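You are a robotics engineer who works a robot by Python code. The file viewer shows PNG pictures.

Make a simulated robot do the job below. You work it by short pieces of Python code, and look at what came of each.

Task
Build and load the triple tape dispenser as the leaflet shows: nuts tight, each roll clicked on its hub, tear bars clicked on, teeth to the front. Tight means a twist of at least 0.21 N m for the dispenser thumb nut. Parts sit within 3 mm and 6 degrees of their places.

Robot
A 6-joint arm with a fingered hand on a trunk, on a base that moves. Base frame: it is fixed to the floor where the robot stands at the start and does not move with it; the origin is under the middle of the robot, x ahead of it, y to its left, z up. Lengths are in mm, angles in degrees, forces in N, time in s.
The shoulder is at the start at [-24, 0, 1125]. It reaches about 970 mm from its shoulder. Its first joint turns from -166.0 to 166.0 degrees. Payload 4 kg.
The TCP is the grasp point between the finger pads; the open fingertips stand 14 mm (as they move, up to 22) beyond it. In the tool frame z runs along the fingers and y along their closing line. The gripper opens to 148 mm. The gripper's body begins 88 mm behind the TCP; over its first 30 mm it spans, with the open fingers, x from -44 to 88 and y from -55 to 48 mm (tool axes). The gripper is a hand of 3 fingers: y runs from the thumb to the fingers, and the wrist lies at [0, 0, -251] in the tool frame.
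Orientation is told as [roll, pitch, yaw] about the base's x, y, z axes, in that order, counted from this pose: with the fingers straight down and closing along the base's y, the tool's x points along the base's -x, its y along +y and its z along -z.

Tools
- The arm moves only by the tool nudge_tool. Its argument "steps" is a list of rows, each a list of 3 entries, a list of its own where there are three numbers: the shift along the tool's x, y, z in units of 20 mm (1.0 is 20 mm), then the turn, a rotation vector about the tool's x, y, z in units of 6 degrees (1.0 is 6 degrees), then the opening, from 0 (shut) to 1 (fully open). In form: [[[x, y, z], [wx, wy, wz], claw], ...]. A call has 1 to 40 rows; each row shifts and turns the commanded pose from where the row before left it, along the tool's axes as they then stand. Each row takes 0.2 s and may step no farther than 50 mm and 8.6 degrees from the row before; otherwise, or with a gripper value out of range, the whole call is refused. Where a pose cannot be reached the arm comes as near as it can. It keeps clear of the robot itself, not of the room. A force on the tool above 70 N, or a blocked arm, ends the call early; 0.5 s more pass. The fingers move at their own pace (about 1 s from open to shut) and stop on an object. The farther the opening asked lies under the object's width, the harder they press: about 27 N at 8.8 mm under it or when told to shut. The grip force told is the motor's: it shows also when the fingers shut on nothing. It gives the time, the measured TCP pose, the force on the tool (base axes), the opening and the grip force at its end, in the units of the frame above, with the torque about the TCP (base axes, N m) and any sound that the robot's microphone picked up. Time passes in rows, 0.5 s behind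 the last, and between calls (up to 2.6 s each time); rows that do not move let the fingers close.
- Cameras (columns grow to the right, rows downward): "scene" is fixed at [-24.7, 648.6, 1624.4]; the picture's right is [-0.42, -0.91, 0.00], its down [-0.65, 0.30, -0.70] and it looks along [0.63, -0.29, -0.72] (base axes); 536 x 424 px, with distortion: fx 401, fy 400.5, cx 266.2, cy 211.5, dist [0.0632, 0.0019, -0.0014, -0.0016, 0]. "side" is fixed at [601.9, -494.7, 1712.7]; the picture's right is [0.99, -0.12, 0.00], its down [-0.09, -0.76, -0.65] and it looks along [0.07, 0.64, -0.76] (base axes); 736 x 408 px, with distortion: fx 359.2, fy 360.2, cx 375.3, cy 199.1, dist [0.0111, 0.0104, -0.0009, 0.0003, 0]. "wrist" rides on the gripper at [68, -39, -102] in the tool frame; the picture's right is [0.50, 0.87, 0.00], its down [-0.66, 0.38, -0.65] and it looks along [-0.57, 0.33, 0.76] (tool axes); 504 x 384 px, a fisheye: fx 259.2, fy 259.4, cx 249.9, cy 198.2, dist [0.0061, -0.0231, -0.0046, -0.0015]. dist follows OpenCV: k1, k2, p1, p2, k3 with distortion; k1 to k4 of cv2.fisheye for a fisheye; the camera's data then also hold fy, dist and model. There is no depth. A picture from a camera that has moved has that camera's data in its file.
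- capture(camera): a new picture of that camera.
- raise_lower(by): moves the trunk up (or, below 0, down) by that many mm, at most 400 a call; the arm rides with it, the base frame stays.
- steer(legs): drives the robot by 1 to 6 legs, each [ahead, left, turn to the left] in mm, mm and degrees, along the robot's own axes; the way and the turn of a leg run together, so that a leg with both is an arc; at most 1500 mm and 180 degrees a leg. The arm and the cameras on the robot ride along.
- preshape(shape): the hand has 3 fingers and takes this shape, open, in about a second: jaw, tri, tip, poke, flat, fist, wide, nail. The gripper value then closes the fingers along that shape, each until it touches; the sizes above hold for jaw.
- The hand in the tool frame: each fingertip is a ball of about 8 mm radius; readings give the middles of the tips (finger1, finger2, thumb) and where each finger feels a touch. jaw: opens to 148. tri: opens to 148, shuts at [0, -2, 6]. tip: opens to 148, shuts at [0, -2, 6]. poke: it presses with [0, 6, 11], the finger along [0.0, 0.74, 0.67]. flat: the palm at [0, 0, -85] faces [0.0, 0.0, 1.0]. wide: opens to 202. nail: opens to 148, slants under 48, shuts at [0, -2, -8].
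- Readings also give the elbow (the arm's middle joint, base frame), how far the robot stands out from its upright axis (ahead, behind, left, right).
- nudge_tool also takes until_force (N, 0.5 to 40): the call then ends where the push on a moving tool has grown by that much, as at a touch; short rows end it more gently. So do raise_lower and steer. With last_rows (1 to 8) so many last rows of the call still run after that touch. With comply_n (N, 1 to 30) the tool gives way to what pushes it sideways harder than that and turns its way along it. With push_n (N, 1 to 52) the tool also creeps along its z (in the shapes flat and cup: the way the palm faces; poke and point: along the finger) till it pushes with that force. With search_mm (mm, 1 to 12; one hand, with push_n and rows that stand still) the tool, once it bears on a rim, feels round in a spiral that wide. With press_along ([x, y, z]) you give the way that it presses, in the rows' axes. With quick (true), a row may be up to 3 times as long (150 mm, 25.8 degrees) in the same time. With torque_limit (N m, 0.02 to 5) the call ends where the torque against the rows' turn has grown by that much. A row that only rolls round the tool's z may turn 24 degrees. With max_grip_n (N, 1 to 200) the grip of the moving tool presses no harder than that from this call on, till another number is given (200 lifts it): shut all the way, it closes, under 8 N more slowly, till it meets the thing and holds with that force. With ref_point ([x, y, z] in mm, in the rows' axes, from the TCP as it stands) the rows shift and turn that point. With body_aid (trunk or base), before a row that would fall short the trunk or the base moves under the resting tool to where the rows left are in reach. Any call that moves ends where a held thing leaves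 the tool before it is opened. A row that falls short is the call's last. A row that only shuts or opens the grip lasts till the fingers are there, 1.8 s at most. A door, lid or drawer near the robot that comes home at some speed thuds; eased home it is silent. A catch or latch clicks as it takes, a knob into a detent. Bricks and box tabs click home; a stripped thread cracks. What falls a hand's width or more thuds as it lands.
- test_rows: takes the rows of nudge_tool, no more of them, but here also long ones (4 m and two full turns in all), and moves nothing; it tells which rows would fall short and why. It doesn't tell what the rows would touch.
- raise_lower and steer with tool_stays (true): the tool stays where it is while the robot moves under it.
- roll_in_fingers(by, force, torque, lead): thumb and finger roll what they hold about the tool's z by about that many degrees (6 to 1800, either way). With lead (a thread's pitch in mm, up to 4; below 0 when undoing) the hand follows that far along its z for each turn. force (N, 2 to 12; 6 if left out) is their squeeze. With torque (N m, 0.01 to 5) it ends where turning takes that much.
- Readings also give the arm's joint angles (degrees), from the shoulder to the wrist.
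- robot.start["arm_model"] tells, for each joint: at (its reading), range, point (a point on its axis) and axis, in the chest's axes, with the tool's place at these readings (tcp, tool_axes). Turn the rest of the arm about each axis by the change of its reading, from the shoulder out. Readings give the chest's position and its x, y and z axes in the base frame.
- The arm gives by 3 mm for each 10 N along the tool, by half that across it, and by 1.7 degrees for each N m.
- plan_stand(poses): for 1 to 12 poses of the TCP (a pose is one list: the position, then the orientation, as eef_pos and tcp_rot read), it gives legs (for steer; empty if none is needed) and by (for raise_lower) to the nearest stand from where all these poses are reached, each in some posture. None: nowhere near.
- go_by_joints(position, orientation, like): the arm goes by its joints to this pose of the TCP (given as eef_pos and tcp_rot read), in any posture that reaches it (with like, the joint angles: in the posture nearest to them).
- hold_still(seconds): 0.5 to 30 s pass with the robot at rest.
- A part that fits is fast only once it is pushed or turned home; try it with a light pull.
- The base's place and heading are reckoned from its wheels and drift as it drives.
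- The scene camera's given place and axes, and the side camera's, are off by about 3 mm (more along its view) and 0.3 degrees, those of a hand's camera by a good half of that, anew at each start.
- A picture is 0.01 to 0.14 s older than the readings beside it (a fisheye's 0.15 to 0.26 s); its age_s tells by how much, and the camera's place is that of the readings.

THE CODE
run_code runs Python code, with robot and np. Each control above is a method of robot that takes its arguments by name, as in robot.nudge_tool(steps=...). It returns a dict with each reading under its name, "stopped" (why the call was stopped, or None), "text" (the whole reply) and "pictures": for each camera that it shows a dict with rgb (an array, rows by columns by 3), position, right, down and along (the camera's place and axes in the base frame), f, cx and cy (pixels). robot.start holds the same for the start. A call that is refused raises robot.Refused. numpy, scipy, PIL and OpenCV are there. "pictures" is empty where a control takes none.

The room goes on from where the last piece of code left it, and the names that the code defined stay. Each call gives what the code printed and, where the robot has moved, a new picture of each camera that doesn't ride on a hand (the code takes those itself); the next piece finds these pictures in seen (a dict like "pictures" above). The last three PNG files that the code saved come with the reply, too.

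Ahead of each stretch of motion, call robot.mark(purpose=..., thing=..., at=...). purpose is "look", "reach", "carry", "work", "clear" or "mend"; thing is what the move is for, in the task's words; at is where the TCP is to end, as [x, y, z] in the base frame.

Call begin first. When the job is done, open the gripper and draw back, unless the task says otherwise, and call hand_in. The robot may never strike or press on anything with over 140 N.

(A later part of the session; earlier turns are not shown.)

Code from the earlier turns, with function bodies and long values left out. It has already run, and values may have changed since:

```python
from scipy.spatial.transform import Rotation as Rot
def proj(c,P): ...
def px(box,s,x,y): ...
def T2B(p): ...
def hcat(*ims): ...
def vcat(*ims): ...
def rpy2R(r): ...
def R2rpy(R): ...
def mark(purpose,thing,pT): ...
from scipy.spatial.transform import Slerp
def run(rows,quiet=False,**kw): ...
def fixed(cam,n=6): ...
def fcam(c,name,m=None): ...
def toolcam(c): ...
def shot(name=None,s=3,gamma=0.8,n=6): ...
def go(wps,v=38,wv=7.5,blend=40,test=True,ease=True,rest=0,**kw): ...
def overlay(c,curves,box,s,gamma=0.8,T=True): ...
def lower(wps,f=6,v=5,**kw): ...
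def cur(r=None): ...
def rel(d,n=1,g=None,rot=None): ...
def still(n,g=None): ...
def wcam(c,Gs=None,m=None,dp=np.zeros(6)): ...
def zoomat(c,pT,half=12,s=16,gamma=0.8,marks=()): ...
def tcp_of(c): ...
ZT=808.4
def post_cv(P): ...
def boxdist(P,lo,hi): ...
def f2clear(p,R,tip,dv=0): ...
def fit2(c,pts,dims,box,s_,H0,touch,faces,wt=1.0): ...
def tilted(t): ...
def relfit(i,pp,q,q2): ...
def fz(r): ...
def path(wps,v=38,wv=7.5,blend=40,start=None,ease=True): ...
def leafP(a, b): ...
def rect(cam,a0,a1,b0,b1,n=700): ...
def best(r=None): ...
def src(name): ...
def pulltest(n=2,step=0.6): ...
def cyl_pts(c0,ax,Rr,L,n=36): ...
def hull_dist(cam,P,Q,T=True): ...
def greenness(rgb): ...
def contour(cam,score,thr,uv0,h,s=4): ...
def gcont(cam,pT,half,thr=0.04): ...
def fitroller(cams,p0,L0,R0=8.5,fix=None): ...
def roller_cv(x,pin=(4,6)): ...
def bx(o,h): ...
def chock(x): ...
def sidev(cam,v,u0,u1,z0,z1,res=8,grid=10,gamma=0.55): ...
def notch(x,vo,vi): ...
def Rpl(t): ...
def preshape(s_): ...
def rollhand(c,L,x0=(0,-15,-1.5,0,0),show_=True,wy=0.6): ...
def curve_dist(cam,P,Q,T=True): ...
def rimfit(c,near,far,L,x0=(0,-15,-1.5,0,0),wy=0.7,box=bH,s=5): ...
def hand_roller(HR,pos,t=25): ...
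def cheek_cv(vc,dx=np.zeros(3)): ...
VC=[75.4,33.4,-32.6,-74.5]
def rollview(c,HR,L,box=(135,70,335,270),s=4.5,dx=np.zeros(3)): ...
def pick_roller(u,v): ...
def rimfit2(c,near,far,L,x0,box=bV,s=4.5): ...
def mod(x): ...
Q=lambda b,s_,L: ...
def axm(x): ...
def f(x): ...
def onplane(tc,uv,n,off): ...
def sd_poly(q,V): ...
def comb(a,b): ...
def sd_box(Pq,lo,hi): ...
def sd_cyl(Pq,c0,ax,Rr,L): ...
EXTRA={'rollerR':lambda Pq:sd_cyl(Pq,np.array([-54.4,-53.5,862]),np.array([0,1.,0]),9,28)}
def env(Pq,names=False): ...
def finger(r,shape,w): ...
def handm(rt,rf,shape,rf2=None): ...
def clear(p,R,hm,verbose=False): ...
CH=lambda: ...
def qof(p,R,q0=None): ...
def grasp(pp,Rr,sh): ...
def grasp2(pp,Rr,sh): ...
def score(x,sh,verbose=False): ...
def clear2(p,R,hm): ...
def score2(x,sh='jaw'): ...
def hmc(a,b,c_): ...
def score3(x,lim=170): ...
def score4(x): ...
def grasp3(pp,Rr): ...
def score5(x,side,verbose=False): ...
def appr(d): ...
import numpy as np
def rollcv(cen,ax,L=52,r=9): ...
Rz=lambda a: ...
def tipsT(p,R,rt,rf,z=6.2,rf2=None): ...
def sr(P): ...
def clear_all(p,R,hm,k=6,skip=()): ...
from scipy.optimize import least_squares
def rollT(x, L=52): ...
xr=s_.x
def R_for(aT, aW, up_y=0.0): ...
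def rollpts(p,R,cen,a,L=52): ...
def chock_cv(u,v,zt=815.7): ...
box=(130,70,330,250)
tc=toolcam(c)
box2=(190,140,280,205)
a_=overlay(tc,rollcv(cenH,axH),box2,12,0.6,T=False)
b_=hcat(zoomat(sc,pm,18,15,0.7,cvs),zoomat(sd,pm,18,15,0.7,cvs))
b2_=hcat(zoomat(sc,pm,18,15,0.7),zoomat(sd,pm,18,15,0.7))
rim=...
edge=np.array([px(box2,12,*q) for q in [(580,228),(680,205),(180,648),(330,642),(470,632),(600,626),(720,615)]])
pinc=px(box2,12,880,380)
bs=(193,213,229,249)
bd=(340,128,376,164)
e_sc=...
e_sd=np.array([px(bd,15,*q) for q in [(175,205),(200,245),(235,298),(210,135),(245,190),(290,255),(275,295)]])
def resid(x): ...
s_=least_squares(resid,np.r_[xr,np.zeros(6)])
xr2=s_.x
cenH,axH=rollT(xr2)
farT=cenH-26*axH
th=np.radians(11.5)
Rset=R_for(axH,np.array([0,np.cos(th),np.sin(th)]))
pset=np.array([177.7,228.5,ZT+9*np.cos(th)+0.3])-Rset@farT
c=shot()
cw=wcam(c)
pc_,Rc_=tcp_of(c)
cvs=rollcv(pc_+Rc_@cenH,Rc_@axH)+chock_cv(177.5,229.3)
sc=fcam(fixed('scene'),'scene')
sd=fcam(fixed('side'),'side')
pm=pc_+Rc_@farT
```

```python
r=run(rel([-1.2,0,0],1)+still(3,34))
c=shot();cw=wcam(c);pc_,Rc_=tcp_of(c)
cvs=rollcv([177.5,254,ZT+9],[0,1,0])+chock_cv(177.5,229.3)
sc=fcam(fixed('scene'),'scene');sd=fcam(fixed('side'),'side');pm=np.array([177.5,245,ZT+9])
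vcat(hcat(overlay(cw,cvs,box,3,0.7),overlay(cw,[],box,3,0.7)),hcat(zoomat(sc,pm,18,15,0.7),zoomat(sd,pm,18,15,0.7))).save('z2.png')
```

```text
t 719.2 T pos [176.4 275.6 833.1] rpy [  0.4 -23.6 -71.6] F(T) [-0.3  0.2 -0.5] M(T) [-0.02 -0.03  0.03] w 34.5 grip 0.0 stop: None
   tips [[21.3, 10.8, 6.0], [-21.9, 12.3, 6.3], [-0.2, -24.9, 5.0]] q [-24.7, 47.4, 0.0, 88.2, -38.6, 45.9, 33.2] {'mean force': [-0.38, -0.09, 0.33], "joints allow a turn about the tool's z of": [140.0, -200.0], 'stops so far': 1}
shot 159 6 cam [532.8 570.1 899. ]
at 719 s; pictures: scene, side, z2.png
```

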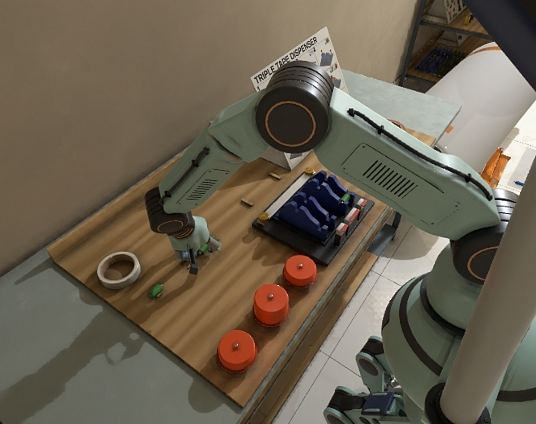

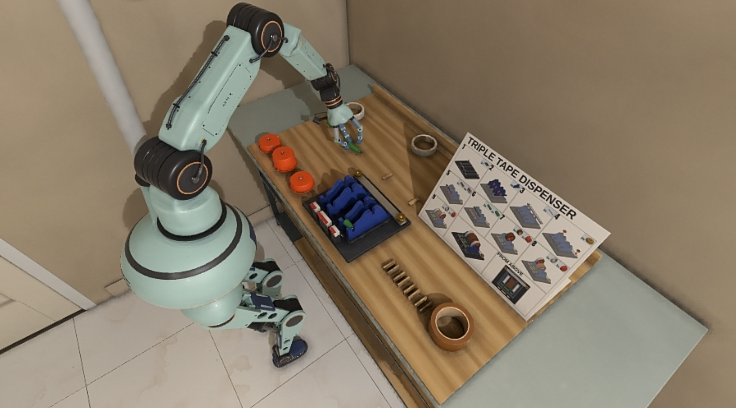

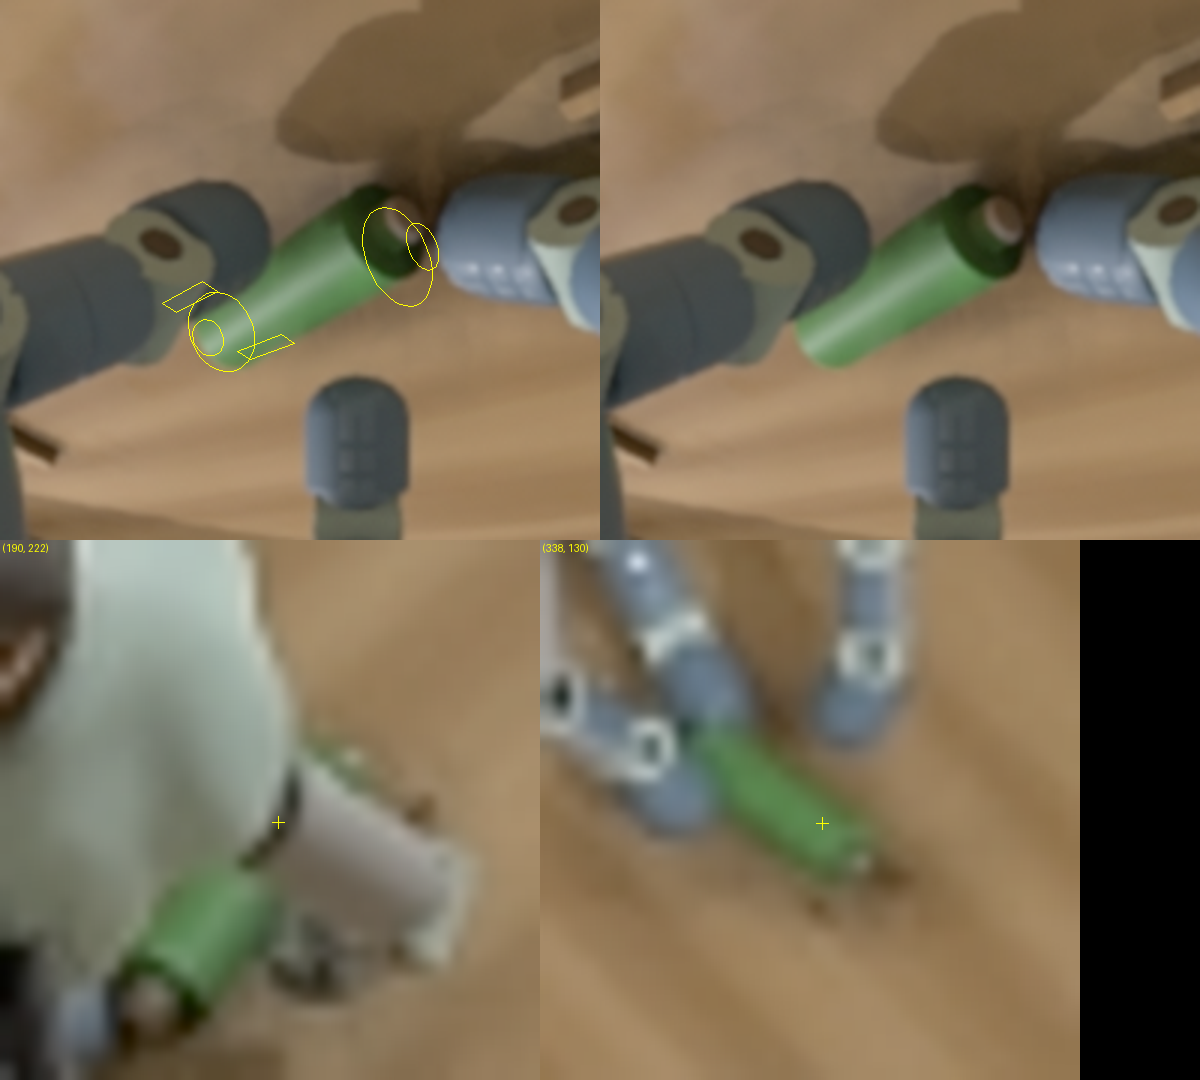

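```python
def greenscore(c):
    a=np.asarray(c['rgb']).astype(float);return (a[...,1]-a[...,0])/(a.sum(-1)+30)*3
bx3=(185,125,285,200)
im=overlay(cw,[],bx3,11,0.6);im.save('z2.png')
# placing geometry for a jaw grip at the equator
for shape,HRz in [('jaw',6.2),('jaw',9.0),('nail',-8.3),('nail',-5.5)]:
  for t in [25,30,35,40,45]:
    HRx=np.array([0,-12.5,HRz]);R=rpy2R([t,0,90]);res=[]
    for zr in [864,867]:
        p=np.array([-54.4,0.5,zr])-R@HRx
        a=clear_all(p,R,handm(29,8.5,shape),1)[0]
        b=min(clear_all(p,R,handm(32,rf,shape),1)[0] for rf in [12,16,20,24,28,31])
        res.append((a,b))
    print(shape,HRz,t,res,qof(p,R,np.array([20,26,115,-4,56,160.]))[0][5].round(0))
```

```text
jaw 6.2 25 [((3.2, 'b3', 'cheek33'), (-1.7, 'b0', 'cheek33')), ((5.6, 'b3', 'cheek33'), (-0.4, 'b0', 'cheek33'))] 166.0
jaw 6.2 30 [((4.2, 'b3', 'cheek33'), (-1.8, 'b0', 'cheek33')), ((6.6, 'b2', 'cheek33'), (0.3, 'b0', 'cheek33'))] 167.0
jaw 6.2 35 [((5.2, 'b3', 'cheek33'), (-1.2, 'b0', 'cheek33')), ((7.4, 'b2', 'cheek33'), (1.4, 'b0', 'cheek33'))] 168.0
jaw 6.2 40 [((6.1, 'b3', 'cheek33'), (-0.1, 'b0', 'cheek33')), ((8.1, 'b2', 'cheek33'), (2.7, 'b0', 'cheek33'))] 169.0
jaw 6.2 45 [((4.7, 'cam', 'cheek-74'), (1.3, 'b0', 'cheek33')), ((7.5, 'cam', 'cheek-74'), (4.2, 'b0', 'cheek33'))] 170.0
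jaw 9.0 25 [((5.2, 'b3', 'cheek33'), (-1.5, 'b0', 'cheek33')), ((7.4, 'b2', 'cheek33'), (0.7, 'b0', 'cheek33'))] 166.0
jaw 9.0 30 [((6.2, 'b3', 'cheek33'), (-0.8, 'b0', 'cheek33')), ((8.2, 'b2', 'cheek33'), (1.8, 'b0', 'cheek33'))] 167.0
jaw 9.0 35 [((6.9, 'b2', 'cheek33'), (0.3, 'b0', 'cheek33')), ((9.0, 'b2', 'cheek33'), (3.2, 'a0', 'cheek-32'))] 168.0
jaw 9.0 40 [((7.5, 'b2', 'cheek33'), (1.8, 'a0', 'cheek-32')), ((9.7, 'b2', 'cheek33'), (4.7, 'a0', 'cheek-32'))] 169.0
jaw 9.0 45 [((7.3, 'cam', 'cheek-74'), (3.2, 'b0', 'cheek33')), ((10.0, 'cam', 'cheek-74'), (5.9, 'b0', 'cheek33'))] 170.0
nail -8.3 25 [((-2.7, 'a4', 'cheek-32'), (-2.8, 'b3', 'cheek33')), ((-0.8, 'b3', 'cheek33'), (-0.6, 'a3', 'cheek-32'))] 166.0
nail -8.3 30 [((-2.1, 'a4', 'cheek-32'), (-2.1, 'a3', 'cheek-32')), ((0.1, 'b3', 'cheek33'), (0.1, 'a0', 'cheek-32'))] 168.0
nail -8.3 35 [((-1.1, 'b3', 'cheek33'), (-1.4, 'b0', 'cheek33')), ((1.3, 'b3', 'cheek33'), (1.0, 'b0', 'cheek33'))] 169.0
nail -8.3 40 [((-0.1, 'cam', 'cheek-74'), (-0.5, 'b0', 'cheek33')), ((2.7, 'b3', 'cheek33'), (2.3, 'b0', 'cheek33'))] 169.0
nail -8.3 45 [((-7.7, 'cam', 'cheek-74'), (-7.7, 'cam', 'cheek-74')), ((-4.7, 'cam', 'cheek-74'), (-4.7, 'cam', 'cheek-74'))] 170.0
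nail -5.5 25 [((-1.6, 'a4', 'cheek-32'), (-1.7, 'b0', 'cheek33')), ((0.7, 'b3', 'cheek33'), (0.4, 'a0', 'cheek-32'))] 166.0
nail -5.5 30 [((-0.6, 'b3', 'cheek33'), (-1.1, 'a0', 'cheek-32')), ((1.9, 'b3', 'cheek33'), (1.4, 'b0', 'cheek33'))] 168.0
nail -5.5 35 [((0.7, 'b3', 'cheek33'), (-0.1, 'b0', 'cheek33')), ((3.3, 'b3', 'cheek33'), (2.7, 'b0', 'cheek33'))] 169.0
nail -5.5 40 [((1.9, 'b3', 'cheek33'), (1.3, 'a0', 'cheek-32')), ((4.6, 'b3', 'cheek33'), (4.2, 'a0', 'cheek-32'))] 169.0
nail -5.5 45 [((-5.6, 'cam', 'cheek-74'), (-5.6, 'cam', 'cheek-74')), ((-2.6, 'cam', 'cheek-74'), (-2.6, 'cam', 'cheek-74'))] 170.0
at 719 s; pictures: z2.png
```

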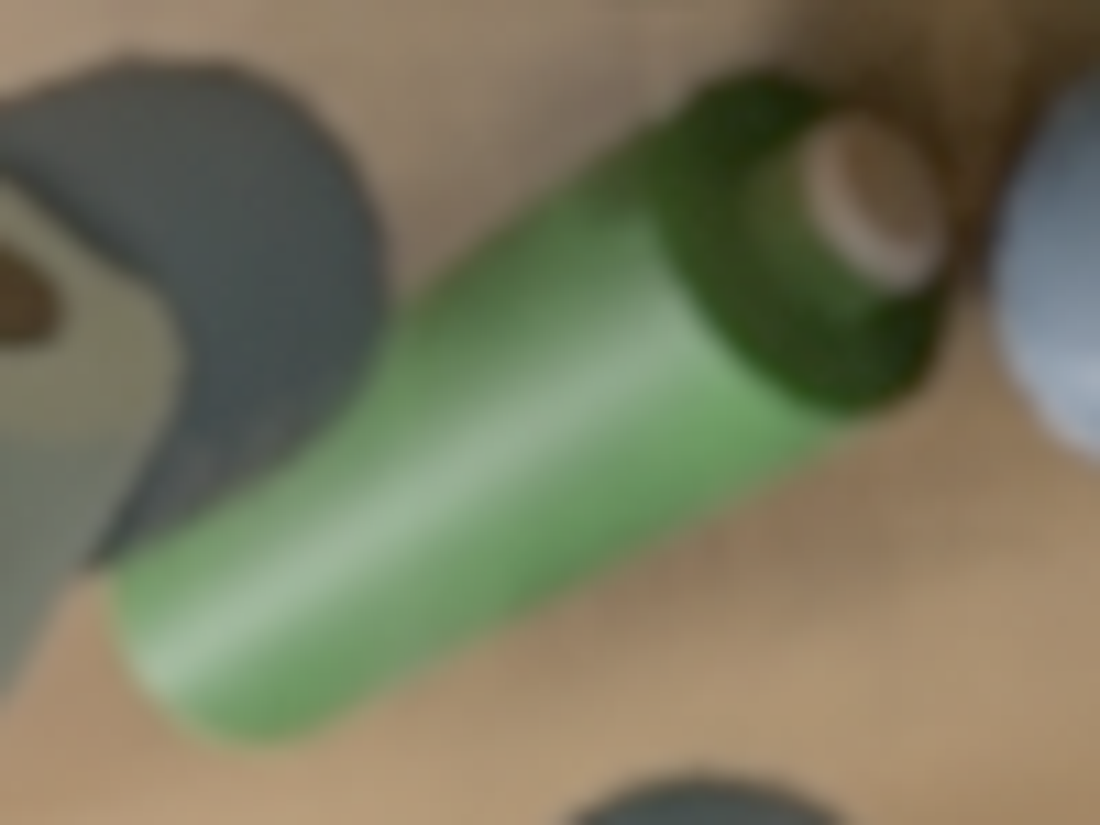

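```python
rim=np.array([px(bx3,11,*q) for q in [(760,72),(690,100),(655,180),(680,280),(750,370),(840,412),(915,385),(945,310)]])
edge=np.array([px(bx3,11,*q) for q in [(420,290),(520,210),(620,140),(110,600),(140,675),(200,728),(270,745),(340,720),(500,620),(650,530),(780,462)]])
pinc=px(bx3,11,875,200)
def resid(x):
    a=np.array([np.sin(x[3]),np.cos(x[3]),0]);cen=x[:3];cvs=rollcv(cen,a)
    r1=curve_dist(cw,cvs[0],rim);r2=hull_dist(cw,np.vstack(cvs[:2]),edge)
    r3=proj(cw,T2B(cen+31.5*a))-pinc
    return np.r_[np.ravel(r1),np.ravel(r2),r3*0.3,(x[2]-ZT-9)*0.7]
s_=least_squares(resid,[174,254,ZT+9,-0.1]);xl_=s_.x;print(xl_,np.degrees(xl_[3]),np.round(s_.fun,1))
cL=xl_[:3].copy();cL[2]=ZT+9;aL=np.array([np.sin(xl_[3]),np.cos(xl_[3]),0])
overlay(cw,rollcv(xl_[:3],aL),bx3,11,0.6).save('z2.png')
yawL=-90-np.degrees(xl_[3]);Rg=rpy2R([0,0,yawL]);print(yawL,Rg.round(2))
EXTRA['chockF']=lambda P:sd_box(P,np.array([164.5,221.3,ZT]),np.array([168.5,237.3,816]))
EXTRA['chockB']=lambda P:sd_box(P,np.array([186.5,221.3,ZT]),np.array([190.5,237.3,816]))
print(type(EXTRA['rollerR']))
```

```text
[175.01 255.69 816.33  -0.12] -6.995303035901887 [-0.5 -1.1 -0.4 -0.4 -0.5 -0.8 -0.9 -0.4 -0.8 -0.2 -0.4  0.2  0.5  0.6  0.7  0.7 -0.5 -1.2 -1.   0.3 -0.2 -0.7]
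-83.00469696409812 [[-0.12  0.99  0.  ]
 [ 0.99  0.12  0.  ]
 [ 0.    0.   -1.  ]]
<class 'function'>
at 719 s; pictures: z2.png
```

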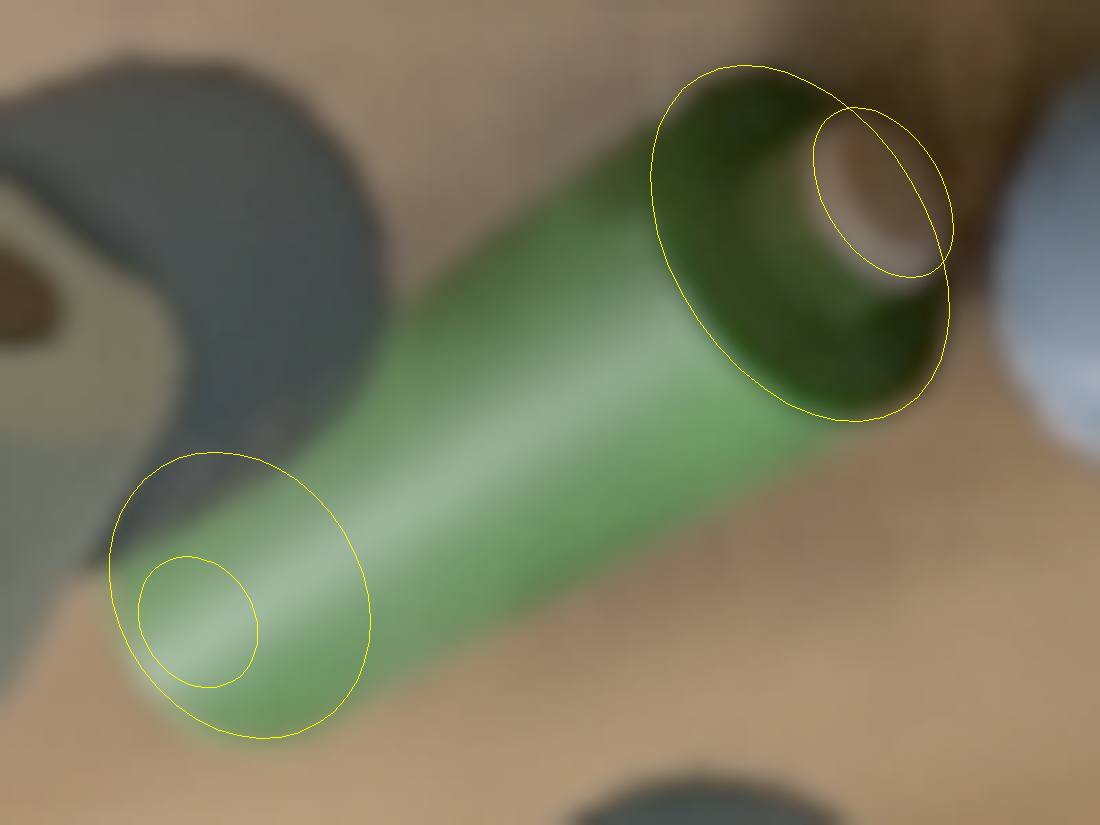

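```python
cL=np.array([175.0,256.0,ZT+9])
EXTRA['rollerL']=lambda P:sd_cyl(P,cL,aL,9,52)
print(sd_cyl(np.array([[175,256,ZT+19.],[175-30*0.122,256+30*0.993,ZT+9]]),cL,aL,9,52))
Rg=rpy2R([0,0,-95.5]);cF=np.array([179.6,256.5,0]);pgr=cF+12.5*Rg[:,1];pgr[2]=824.2
print(pgr,Rg[:,1])
for rf in [37,32,28,24,20,16,12,9]:
    print(rf,clear_all(pgr,Rg,handm(max(rf,29.5),rf,'jaw'),3,skip=('rollerL','table')))
p0,R0_c=cur()
sl=Slerp([0,1],Rot.from_matrix([R0_c,Rg]))
wps=[(p0+[2,-1,9],sl([0.12]).as_matrix()[0],42),(pgr+[0,0,17],Rg,58),(pgr+[0,0,6],Rg,58)]
out,rw=path(wps,10,6,6)
for o in out:
    r_=o[2]*148/2+8;print(o[0].round(0),round(r_),clear_all(o[0],o[1],handm(r_,r_,'jaw'),2))
print(clear_all(pgr,Rg,handm(37,37,'jaw'),3))
```

```text
[1.   4.01]
[192.04 255.3  824.2 ] [ 1.  -0.1  0. ]
37 [(9.1, 'b0', 'chockB'), (15.6, 't0', 'chockF'), (30.1, 't0', 'chockB')]
32 [(7.1, 'b0', 'chockB'), (13.7, 't0', 'chockF'), (25.8, 't0', 'chockB')]
28 [(5.4, 'b0', 'chockB'), (13.1, 't0', 'chockF'), (23.8, 't0', 'chockB')]
24 [(3.8, 'b0', 'chockB'), (13.1, 't0', 'chockF'), (23.8, 't0', 'chockB')]
20 [(2.2, 'b0', 'chockB'), (13.1, 't0', 'chockF'), (23.8, 't0', 'chockB')]
16 [(1.3, 'b0', 'chockB'), (13.1, 't0', 'chockF'), (22.5, 'b0', 'chockF')]
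12 [(2.0, 'b0', 'chockB'), (13.1, 't0', 'chockF'), (21.2, 'a0', 'chockB')]
9 [(2.7, 'b1', 'chockB'), (13.1, 't0', 'chockF'), (18.4, 'a0', 'chockB')]
[177. 275. 838.] 27 [(7.5, 'a0', 'table'), (8.0, 'a0', 'rollerL')]
[179. 273. 841.] 30 [(11.2, 'a0', 'rollerL'), (11.3, 'a0', 'table')]
[182. 269. 842.] 31 [(11.9, 't0', 'rollerL'), (12.9, 'a0', 'rollerL')]
[184. 266. 842.] 33 [(11.3, 't0', 'rollerL'), (14.6, 'a0', 'table')]
[187. 263. 842.] 34 [(10.8, 't0', 'rollerL'), (16.0, 'a0', 'table')]
[189. 259. 841.] 35 [(10.0, 't0', 'rollerL'), (17.4, 'a0', 'table')]
[192. 256. 839.] 37 [(8.3, 't0', 'rollerL'), (16.4, 'b0', 'chockB')]
[192. 255. 834.] 37 [(5.1, 't0', 'rollerL'), (11.8, 'a0', 'table')]
[192. 255. 830.] 37 [(3.6, 't0', 'rollerL'), (8.3, 'a0', 'table')]
[(2.3, 'a0', 'table'), (2.3, 'b0', 'table'), (2.3, 't0', 'rollerL')]
at 719 s; pictures: none, as the robot has not moved
```

```python
mark('reach','long roller',pgr)
r=run(rw)
r=lower([(pgr,Rg,58)],f=2,v=2.5)
c=shot();cw=wcam(c);pc_,Rc_=tcp_of(c);print(pc_)
cvs=rollcv(cL,aL)+chock_cv(177.5,229.3)
box=(110,60,350,270)
hcat(overlay(cw,cvs,box,3.5,0.7),overlay(cw,[],box,3.5,0.7)).save('z2.png')
```

```text
t 721.5 T pos [191.5 255.4 830.2] rpy [ -0.4   0.  -95.2] F(T) [ 0.  -0.6  0.5] M(T) [-0.01  0.02 -0.01] w 57.7 grip 0.1 stop: None
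   tips [[31.8, 18.7, 6.1], [-31.4, 18.8, 6.2], [0.4, -37.8, 5.6]] q [-12.5, 46.6, 0.0, 84.6, -2.4, 41.7, 17.1] {"joints allow a turn about the tool's z of": [150.0, -190.0], 'stops so far': 1}
t 722.6 T pos [192.3 256.  824.8] rpy [  0.2   0.  -95.8] F(T) [ 0.4  0.8 -0.1] M(T) [ 0.01  0.02 -0.01] w 58.0 grip 0.1 stop: None
   tips [[31.8, 18.7, 6.1], [-31.4, 18.8, 6.2], [0.4, -37.8, 5.6]] q [-12.6, 47.0, 0.0, 84.9, -2.7, 40.5, 17.9] {"joints allow a turn about the tool's z of": [150.0, -190.0], 'stops so far': 1}
shot 160 6 cam [596.7 567.8 926.7]
[192.44 255.45 824.87]
at 723 s; pictures: scene, side, z2.png
```

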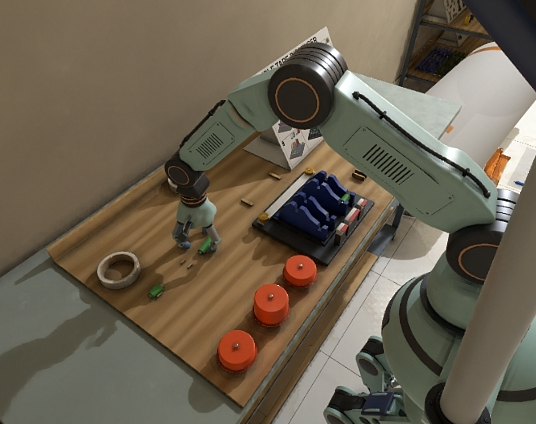

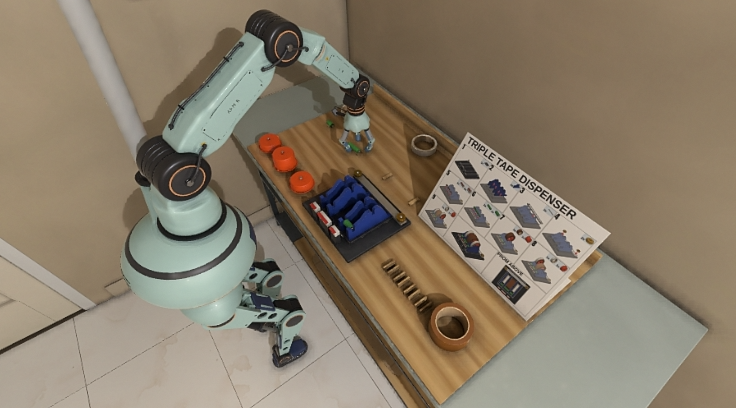

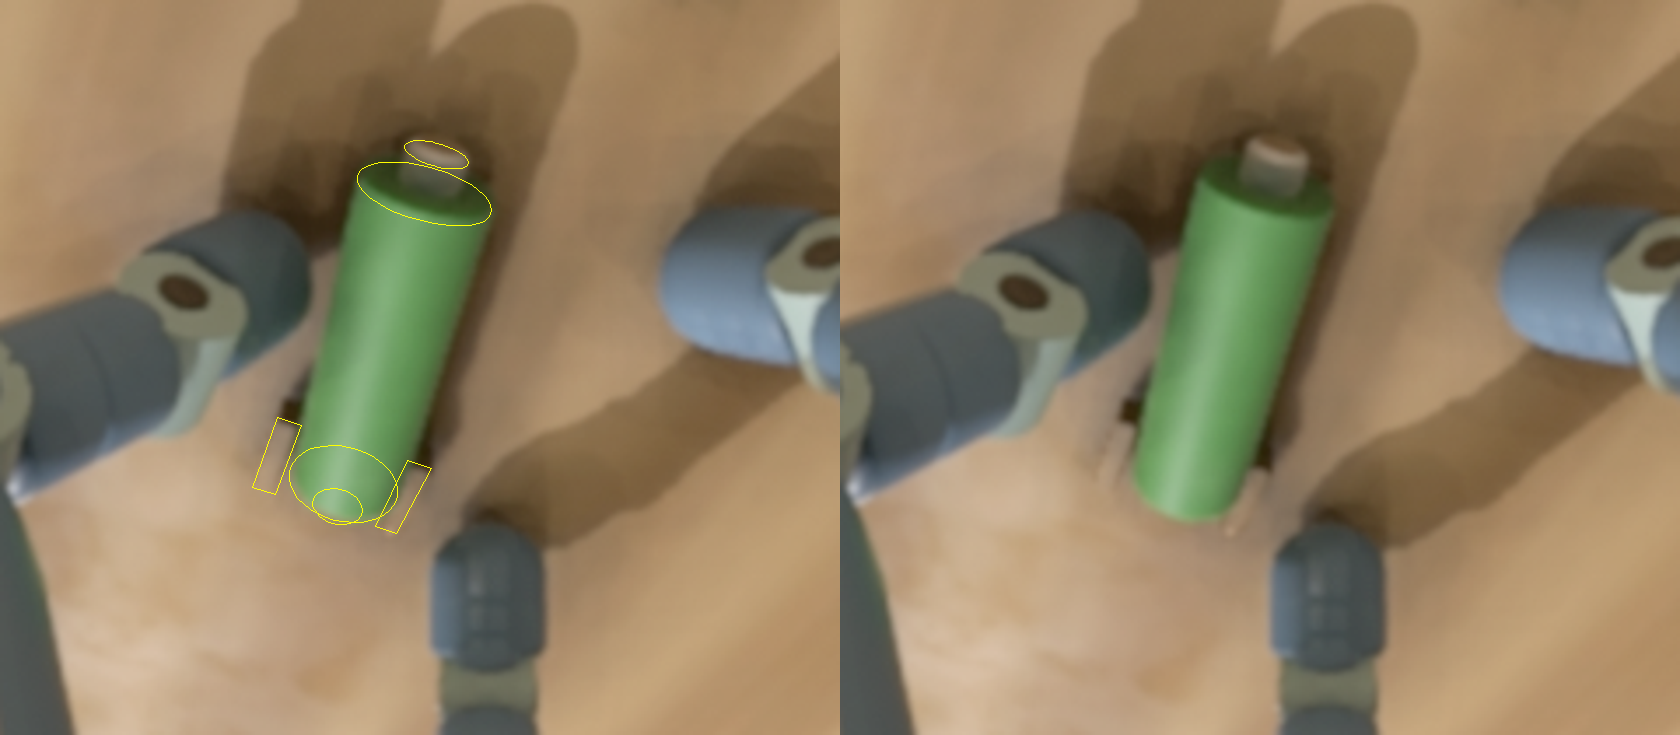

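```python
r=run(still(3,0),max_grip_n=7)
c=shot();cw=wcam(c);pc_,Rc_=tcp_of(c)
HRn=np.array([0,-12.5,7.3])
hcat(overlay(toolcam(c),rollcv(HRn,[1,0,0.0001]),box,3.5,0.7,T=False),overlay(cw,[],box,3.5,0.7)).save('z2.png')
```

```text
t 725.2 T pos [192.6 256.4 826. ] rpy [  0.3   0.  -95.7] F(T) [2.3 1.7 3.6] M(T) [ 0.01 -0.04  0.03] w 15.2 grip 5.2 stop: None
   tips [[7.6, 5.1, 6.7], [-7.3, 3.8, 6.4], [-0.1, -27.1, 5.7]] q [-12.6, 46.9, 0.0, 84.9, -2.5, 40.5, 17.8] {'mean force': [0.0, 0.73, 1.26], 'touch': [[7.1, 1.7, 14.0], [-3.8, -0.2, 6.9], [0.0, -20.2, 6.6]], "joints allow a turn about the tool's z of": [150.0, -190.0], 'stops so far': 1}
shot 161 6 cam [596.1 568.9 927.8]
at 725 s; pictures: scene, side, z2.png
```

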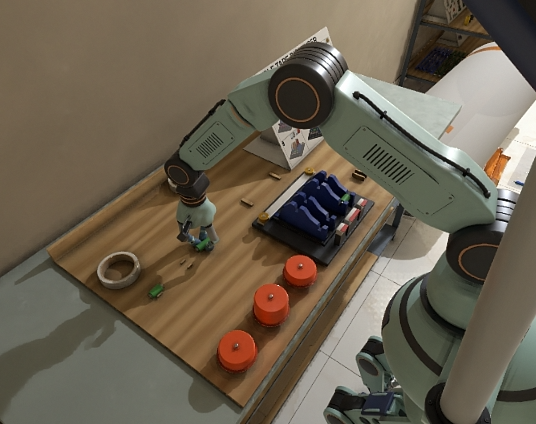

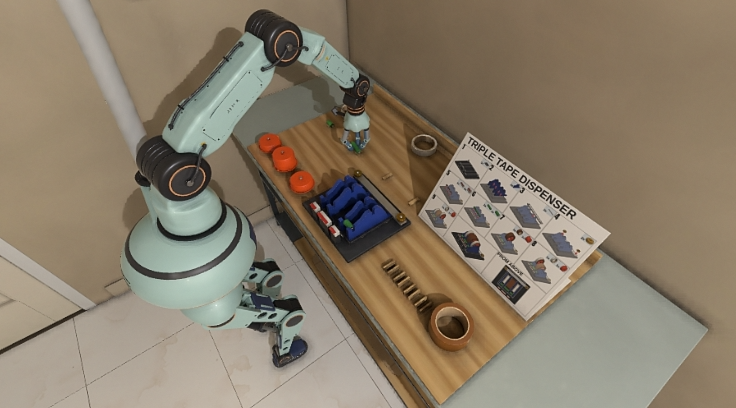

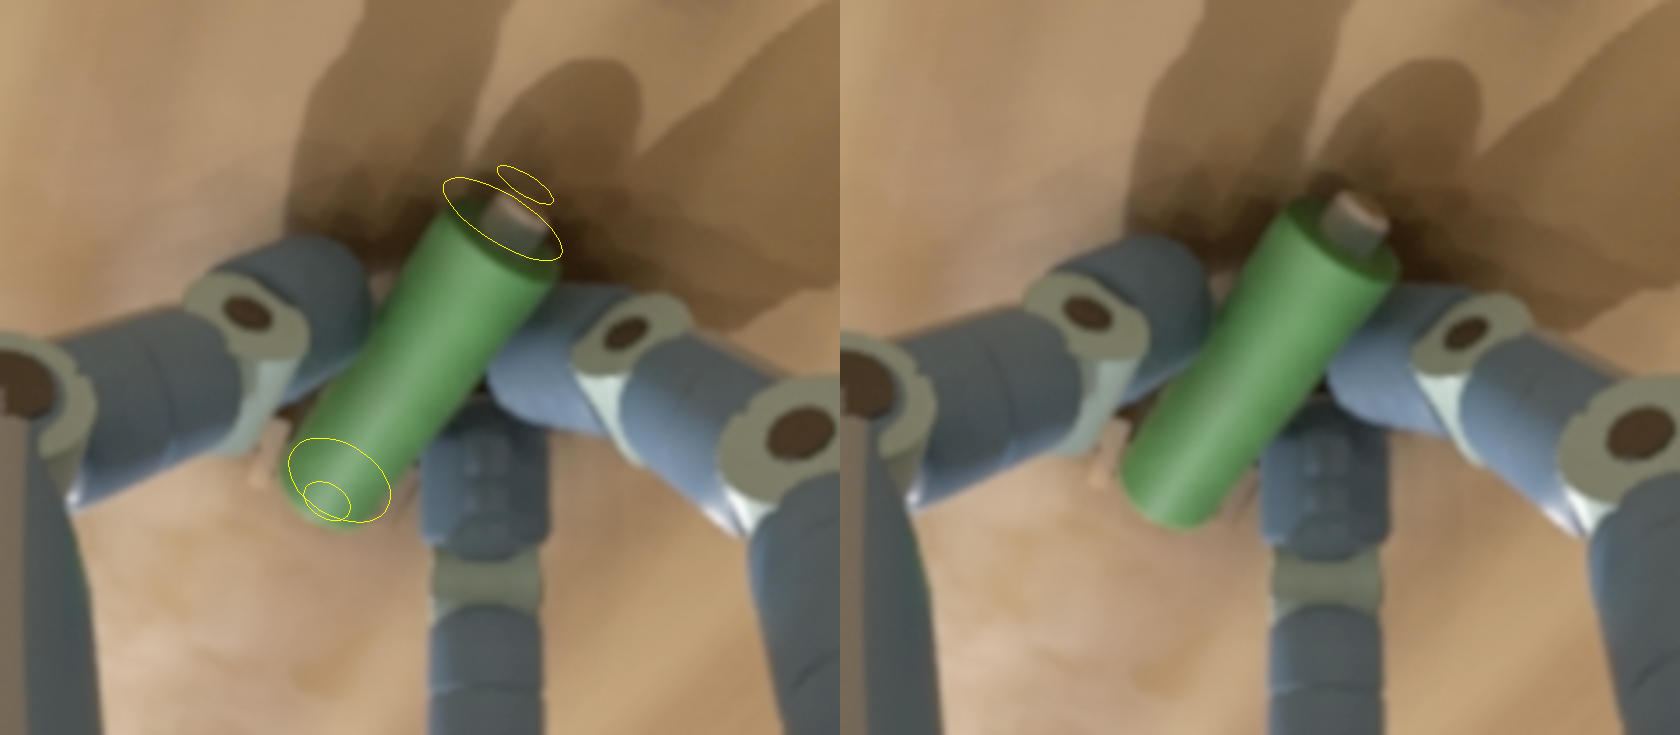

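```python
mark('carry','long roller',[-54.4,0.5,868])
r=run(rel([0,0,8],2)+rel([0,0,14],1))
c=shot();tc=toolcam(c)
bx3=(175,100,285,225)
overlay(tc,[],bx3,9,0.7,T=False).save('z2.png')
```

```text
t 726.3 T pos [192.8 255.5 846.1] rpy [  0.2  -0.1 -95.7] F(T) [-0.9  1.1  0.5] M(T) [ 0.02 -0.   -0.03] w 17.2 grip 7.2 stop: None
   tips [[5.8, 4.1, 5.8], [-6.6, 4.3, 4.5], [-0.5, -25.8, 6.4]] q [-12.6, 44.8, 0.0, 85.1, -2.6, 42.5, 17.9] {'touch': [[3.0, 0.6, 6.3], None, [0.7, -19.7, 5.7]], "joints allow a turn about the tool's z of": [150.0, -190.0], 'stops so far': 1}
shot 162 6 cam [594.9 567.3 947.3]
at 726 s; pictures: scene, side, z2.png
```

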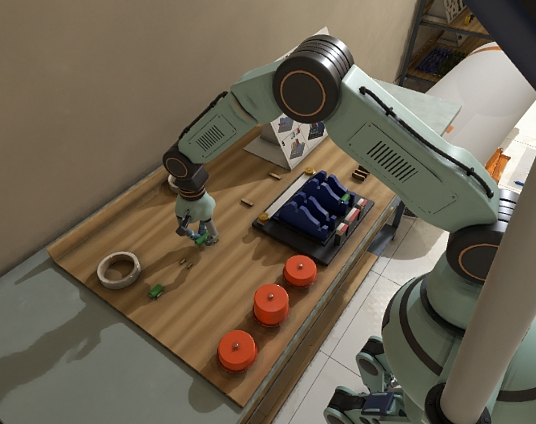

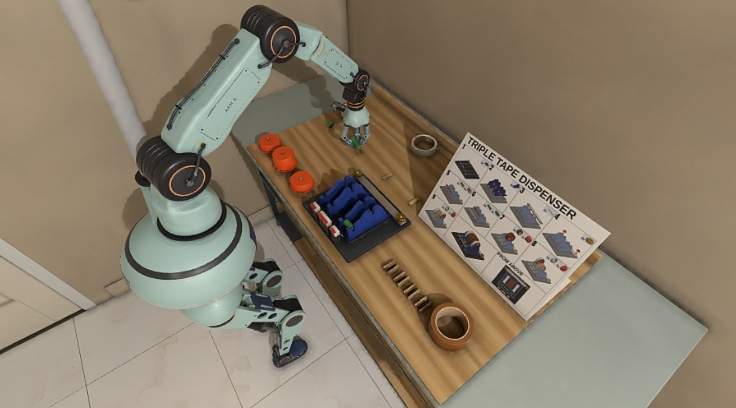

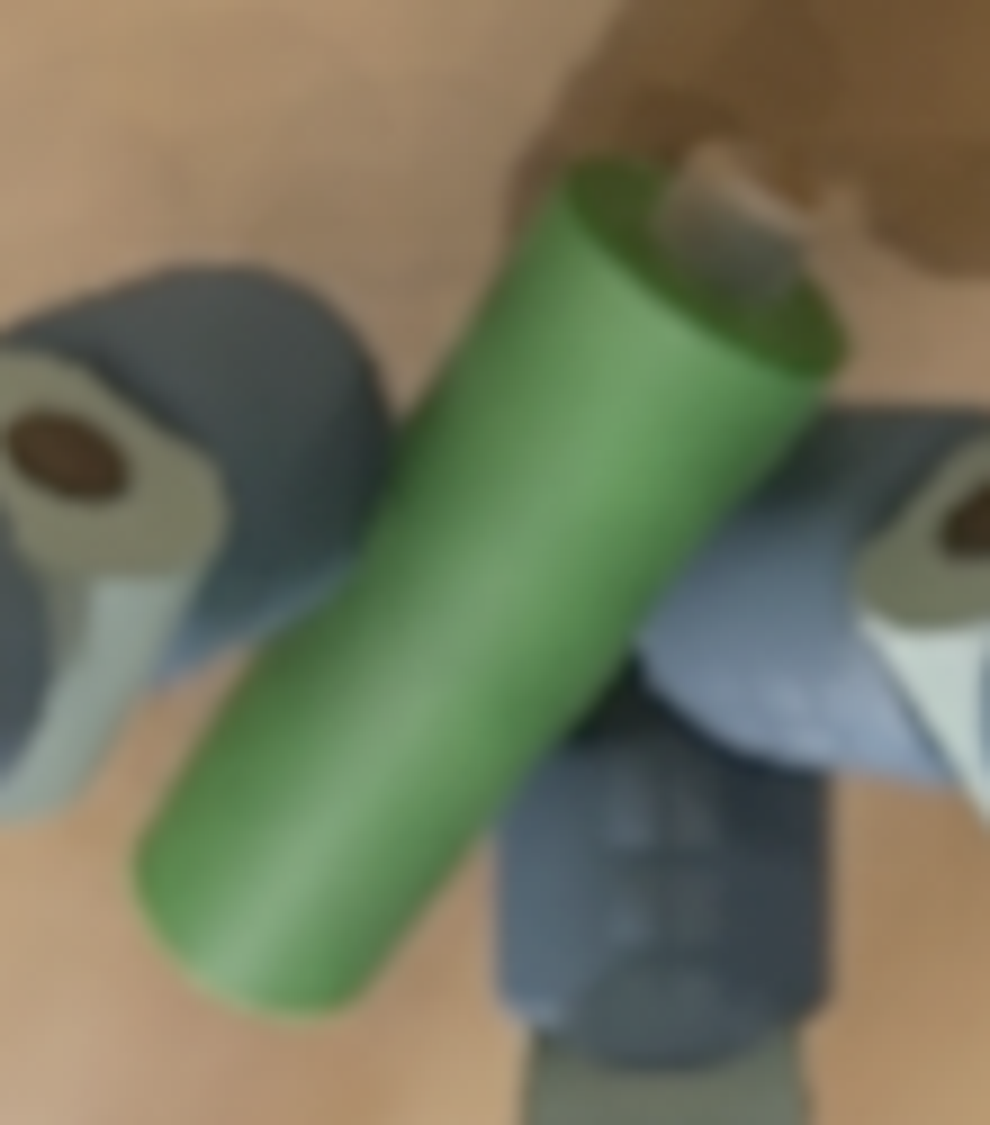

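```python
def fit_inhand(c,box,s,rim,edge,L,x0,tips=None,zprior=(6,2.0)):
    tc=toolcam(c)
    rim=np.array([px(box,s,*q) for q in rim]);edge=np.array([px(box,s,*q) for q in edge])
    def ca(x): 
        a=np.array([1,x[3],x[4]]);return x[:3],a/np.linalg.norm(a)
    def resid(x):
        cen,a=ca(x);cvs=rollcv(cen,a,L,x[5])
        r1=curve_dist(tc,cvs[0],rim,T=False);r2=hull_dist(tc,np.vstack(cvs[:2]),edge,T=False)
        rr=[(x[2]-zprior[0])/zprior[1]*0.5,(x[5]-8.9)/0.2*0.5]
        if tips is not None:
            d=[np.linalg.norm((np.array(b)-cen)-((np.array(b)-cen)@a)*a) for b in tips]
            rr.append((d[2]-min(d[:2]))*0.5)
        return np.r_[np.ravel(r1),np.ravel(r2),rr]
    s_=least_squares(resid,np.r_[x0,8.9]);cen,a=ca(s_.x)
    cov=np.linalg.inv(s_.jac.T@s_.jac)*0.35**2
    print('cen',cen,'a',a,'r',s_.x[5],'rms',np.sqrt(np.mean(s_.fun**2)).round(2),'sd',np.sqrt(np.diag(cov)).round(2))
    return cen,a
rim=[(562,195),(600,255),(660,310),(730,352),(790,372),(835,372),(847,340),(820,290),(590,160),(630,152)]
edge=[(540,225),(480,320),(430,400),(270,650),(200,750),(150,825),(133,880),(160,940),(220,993),(290,1018),(345,1008),(400,940),(470,850),(560,735),(640,625),(740,490),(800,410)]
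cenH,axH=fit_inhand(c,bx3,9,rim,edge,52,[-2,-11,6,0,0],r['fingertips'])
overlay(tc,rollcv(cenH,axH),bx3,9,0.7,T=False).save('z2.png')
```

```text
cen [ -2.63 -12.24   5.9 ] a [1.   0.04 0.  ] r 8.522812740307552 rms 0.47 sd [0.32 0.14 0.54 0.   0.01 0.07]
at 726 s; pictures: z2.png
```

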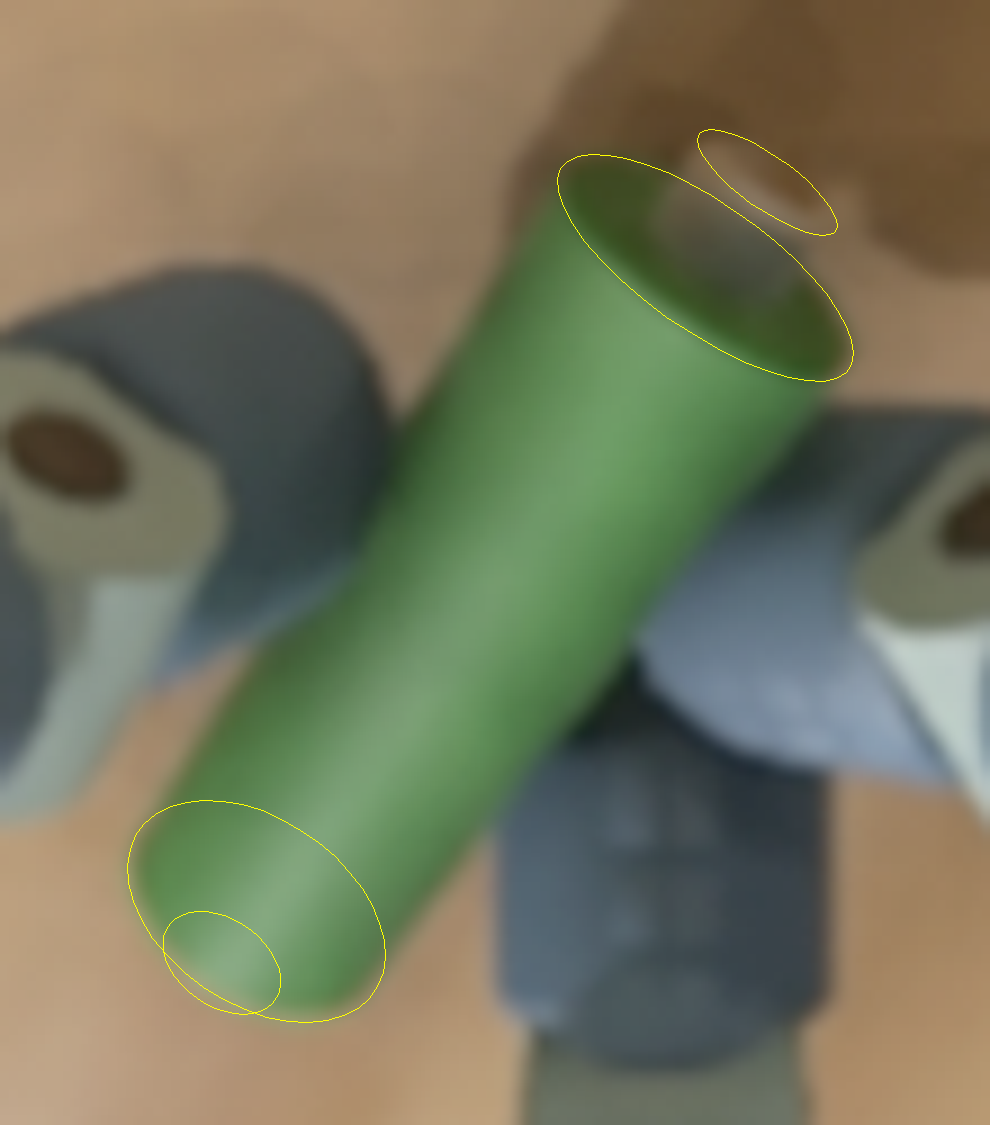

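```python
def place_pose(cenH,axH,pos,t=35,th=0,yw=0):
    # roller centre at pos, axis along v, hand leaning back by t, right end low by th
    Ra=Rot.align_vectors([[0,-1,0],[0,0,-1]],[axH,[0,0,1]],weights=[1e4,1])[0].as_matrix()
    R=Rz(yw)@Rot.from_euler('x',th,degrees=True).as_matrix()@Rot.from_euler('y',t,degrees=True).as_matrix()@Ra
    return np.array(pos,float)-R@cenH,R
pH,RH=place_pose(cenH,axH,[-54.4,1.8,888],35,4)
print(R2rpy(RH),RH@axH,qof(pH,RH,np.array([20,26,115,-4,56,160.])))
for zr,th_ in [(878,4),(872,2),(867,0)]:
    p_,R_=place_pose(cenH,axH,[-54.4,0.5,zr],35,th_);print(zr,qof(p_,R_,np.array([20,26,115,-4,56,160.]))[0],clear_all(p_,R_,handm(28,8,'jaw'),2),min(clear_all(p_,R_,handm(32,rf,'jaw'),1)[0] for rf in [12,16,20,24,28,31]))
p0,R0_c=cur()
wps=[(p0+[-5,-8,45],rpy2R([0,0,-110]),None),(np.array([70,130,965.]),rpy2R([8,0,-185]),None),(pH+[8,8,58],RH@Rz(-8),None),(pH+[0,0,25],RH,None),(pH,RH,None)]
out,rw=path(wps,32,7.5,35);print(len(rw));q=np.array([-12.6,44.8,85.1,-2.6,42.5,17.9])
for o in out[::3]:
    pp_,RR=o[0],o[1];q=qof(pp_,RR,q)[0]
    e=env(rollpts(pp_,RR,cenH,axH),True);e.pop('rollerL')
    print(pp_.round(0),R2rpy(RR).round(0),q[5].round(0),round(min(float(np.min(v)) for v in e.values())-9,1),clear_all(pp_,RR,handm(28,8,'jaw'),1,skip=('rollerL',)))
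print(robot.test_rows(steps=rw[:40])['text'].split('\n')[0])
EXTRA.pop('rollerL')
```

```text
[34.83 -5.38 92.09] [-0.   -1.   -0.07] (array([ 17.78,  34.89, 106.23,  -6.89,  65.97, 160.35]), np.float64(0.013945645328659186))
878 [ 17.88  36.15 106.01  -6.99  64.92 160.42] [(11.7, 'a1', 'cheek-32'), (14.0, 't11', 'cheek-32')] (7.7, 'a0', 'cheek-32')
872 [ 17.02  36.56 106.48  -8.36  63.67 163.02] [(7.8, 'a2', 'cheek-32'), (14.2, 'b2', 'cheek33')] (2.7, 'a0', 'cheek-32')
867 [ 16.17  36.9  106.92  -9.78  62.62 165.68] [(4.6, 'a2', 'cheek-32'), (9.9, 'b3', 'cheek33')] (-1.1, 'a0', 'cheek-32')
26
[191. 253. 859.] [   0.   -0. -100.] 22.0 28.2 [(30.3, 'b0', 'chockB')]
[171. 231. 901.] [   1.   -1. -122.] 43.0 70.2 [(72.0, 'b0', 'chockF')]
[135. 195. 924.] [   4.   -1. -143.] 65.0 78.4 [(81.2, 'b2', 'clamp')]
[101. 161. 945.] [   6.   -1. -165.] 87.0 84.1 [(82.9, 'b0', 'clamp')]
[ 68. 127. 962.] [  8.  -1. 173.] 108.0 70.9 [(64.4, 'b0', 'cheek75')]
[ 33.  92. 963.] [ 14.  -7. 153.] 123.0 43.9 [(46.2, 'a0', 'cheek75')]
[ -2.  58. 961.] [ 22. -10. 131.] 135.0 35.4 [(34.3, 't0', 'cheek75')]
[-39.  20. 957.] [ 30. -11. 109.] 146.0 41.7 [(31.4, 't0', 'cheek33')]
[-61.  -2. 912.] [35. -5. 92.] 160.0 15.5 [(18.0, 't7', 'cheek-32')]
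every row is in reach
at 726 s; pictures: scene, side
```

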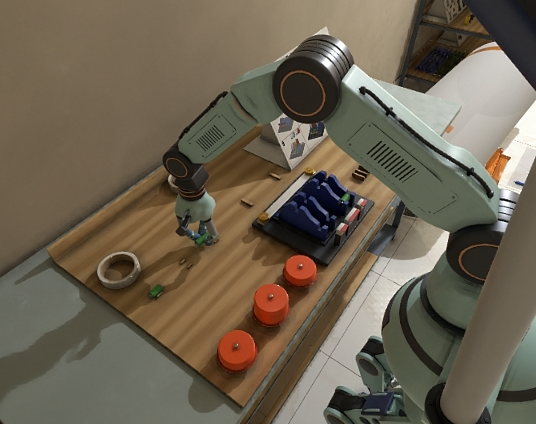

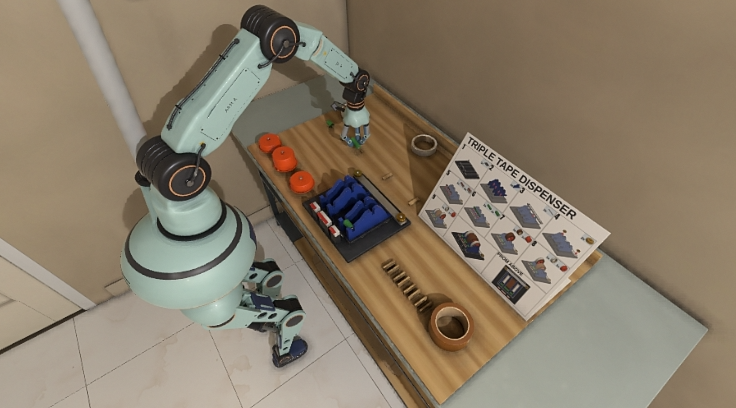

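```python
for zr,th_ in [(878,4),(872,2),(869,0),(867,0)]:
    p_,R_=place_pose(cenH,axH,[-54.4,0.5,zr],40,th_);print(zr,qof(p_,R_,np.array([20,26,115,-4,56,160.]))[0][5],clear_all(p_,R_,handm(28,8,'jaw'),2),min(clear_all(p_,R_,handm(32,rf,'jaw'),1)[0] for rf in [12,16,20,24,28,31]))
pH,RH=place_pose(cenH,axH,[-54.4,1.5,887],40,4)
wps=[(p0+[-5,-8,45],rpy2R([0,0,-110]),None),(np.array([70,130,970.]),rpy2R([9,0,-185]),None),(pH+[8,8,62],RH@Rz(-8),None),(pH+[0,0,25],RH,None),(pH,RH,None)]
out,rw=path(wps,32,7.5,35)
print(min(clear_all(o[0],o[1],handm(28,8,'jaw'),1)[0] for o in out))
r=go(wps,32,7.5,35)
c=shot();cw=wcam(c);pc_,Rc_=tcp_of(c);print('roller',pc_+Rc_@cenH,Rc_@axH)
cvs=rollcv(pc_+Rc_@cenH,Rc_@axH,52,8.5)+cheek_cv(VC[1])+cheek_cv(VC[2])
bx4=(150,70,310,250)
hcat(overlay(cw,cvs,bx4,5,0.55),overlay(cw,[],bx4,5,0.55)).save('z2.png')
```

```text
878 161.4408859986963 [(12.5, 'a1', 'cheek-32'), (14.1, 't11', 'cheek-32')] (9.1, 'a0', 'cheek-32')
872 163.90208377198718 [(8.6, 'a2', 'cheek-32'), (14.5, 't12', 'cheek-32')] (4.3, 'a0', 'cheek-32')
869 166.3547048054693 [(7.0, 'a2', 'cheek-32'), (12.2, 'b2', 'cheek33')] (2.3, 'a0', 'cheek-32')
867 166.39823479596913 [(5.4, 'a2', 'cheek-32'), (10.7, 'b3', 'cheek33')] (0.4, 'a0', 'cheek-32')
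(15.7, 't10', 'cheek-32')
t 731.8 T pos [-60.3  -1.9 900.4] rpy [39.9 -5.6 91.8] F(T) [-0.  -1.  -0.1] M(T) [-0.01  0.02  0.02] w 16.8 grip 6.9 stop: None
   tips [[5.8, 4.1, 5.8], [-5.9, 3.6, 5.3], [-0.5, -25.8, 6.4]] q [16.9, 37.9, 0.0, 102.4, -7.9, 71.8, 161.4] {'touch': [[3.0, 0.3, 6.4], None, [-0.2, -20.2, 5.8]], "joints allow a turn about the tool's z of": [10.0, -330.0], 'stops so far': 1}
shot 163 6 cam [689.7 161.8 945.6]
roller [-54.94   1.92 888.17] [-0.   -1.   -0.07]
at 732 s; pictures: scene, side, z2.png
```

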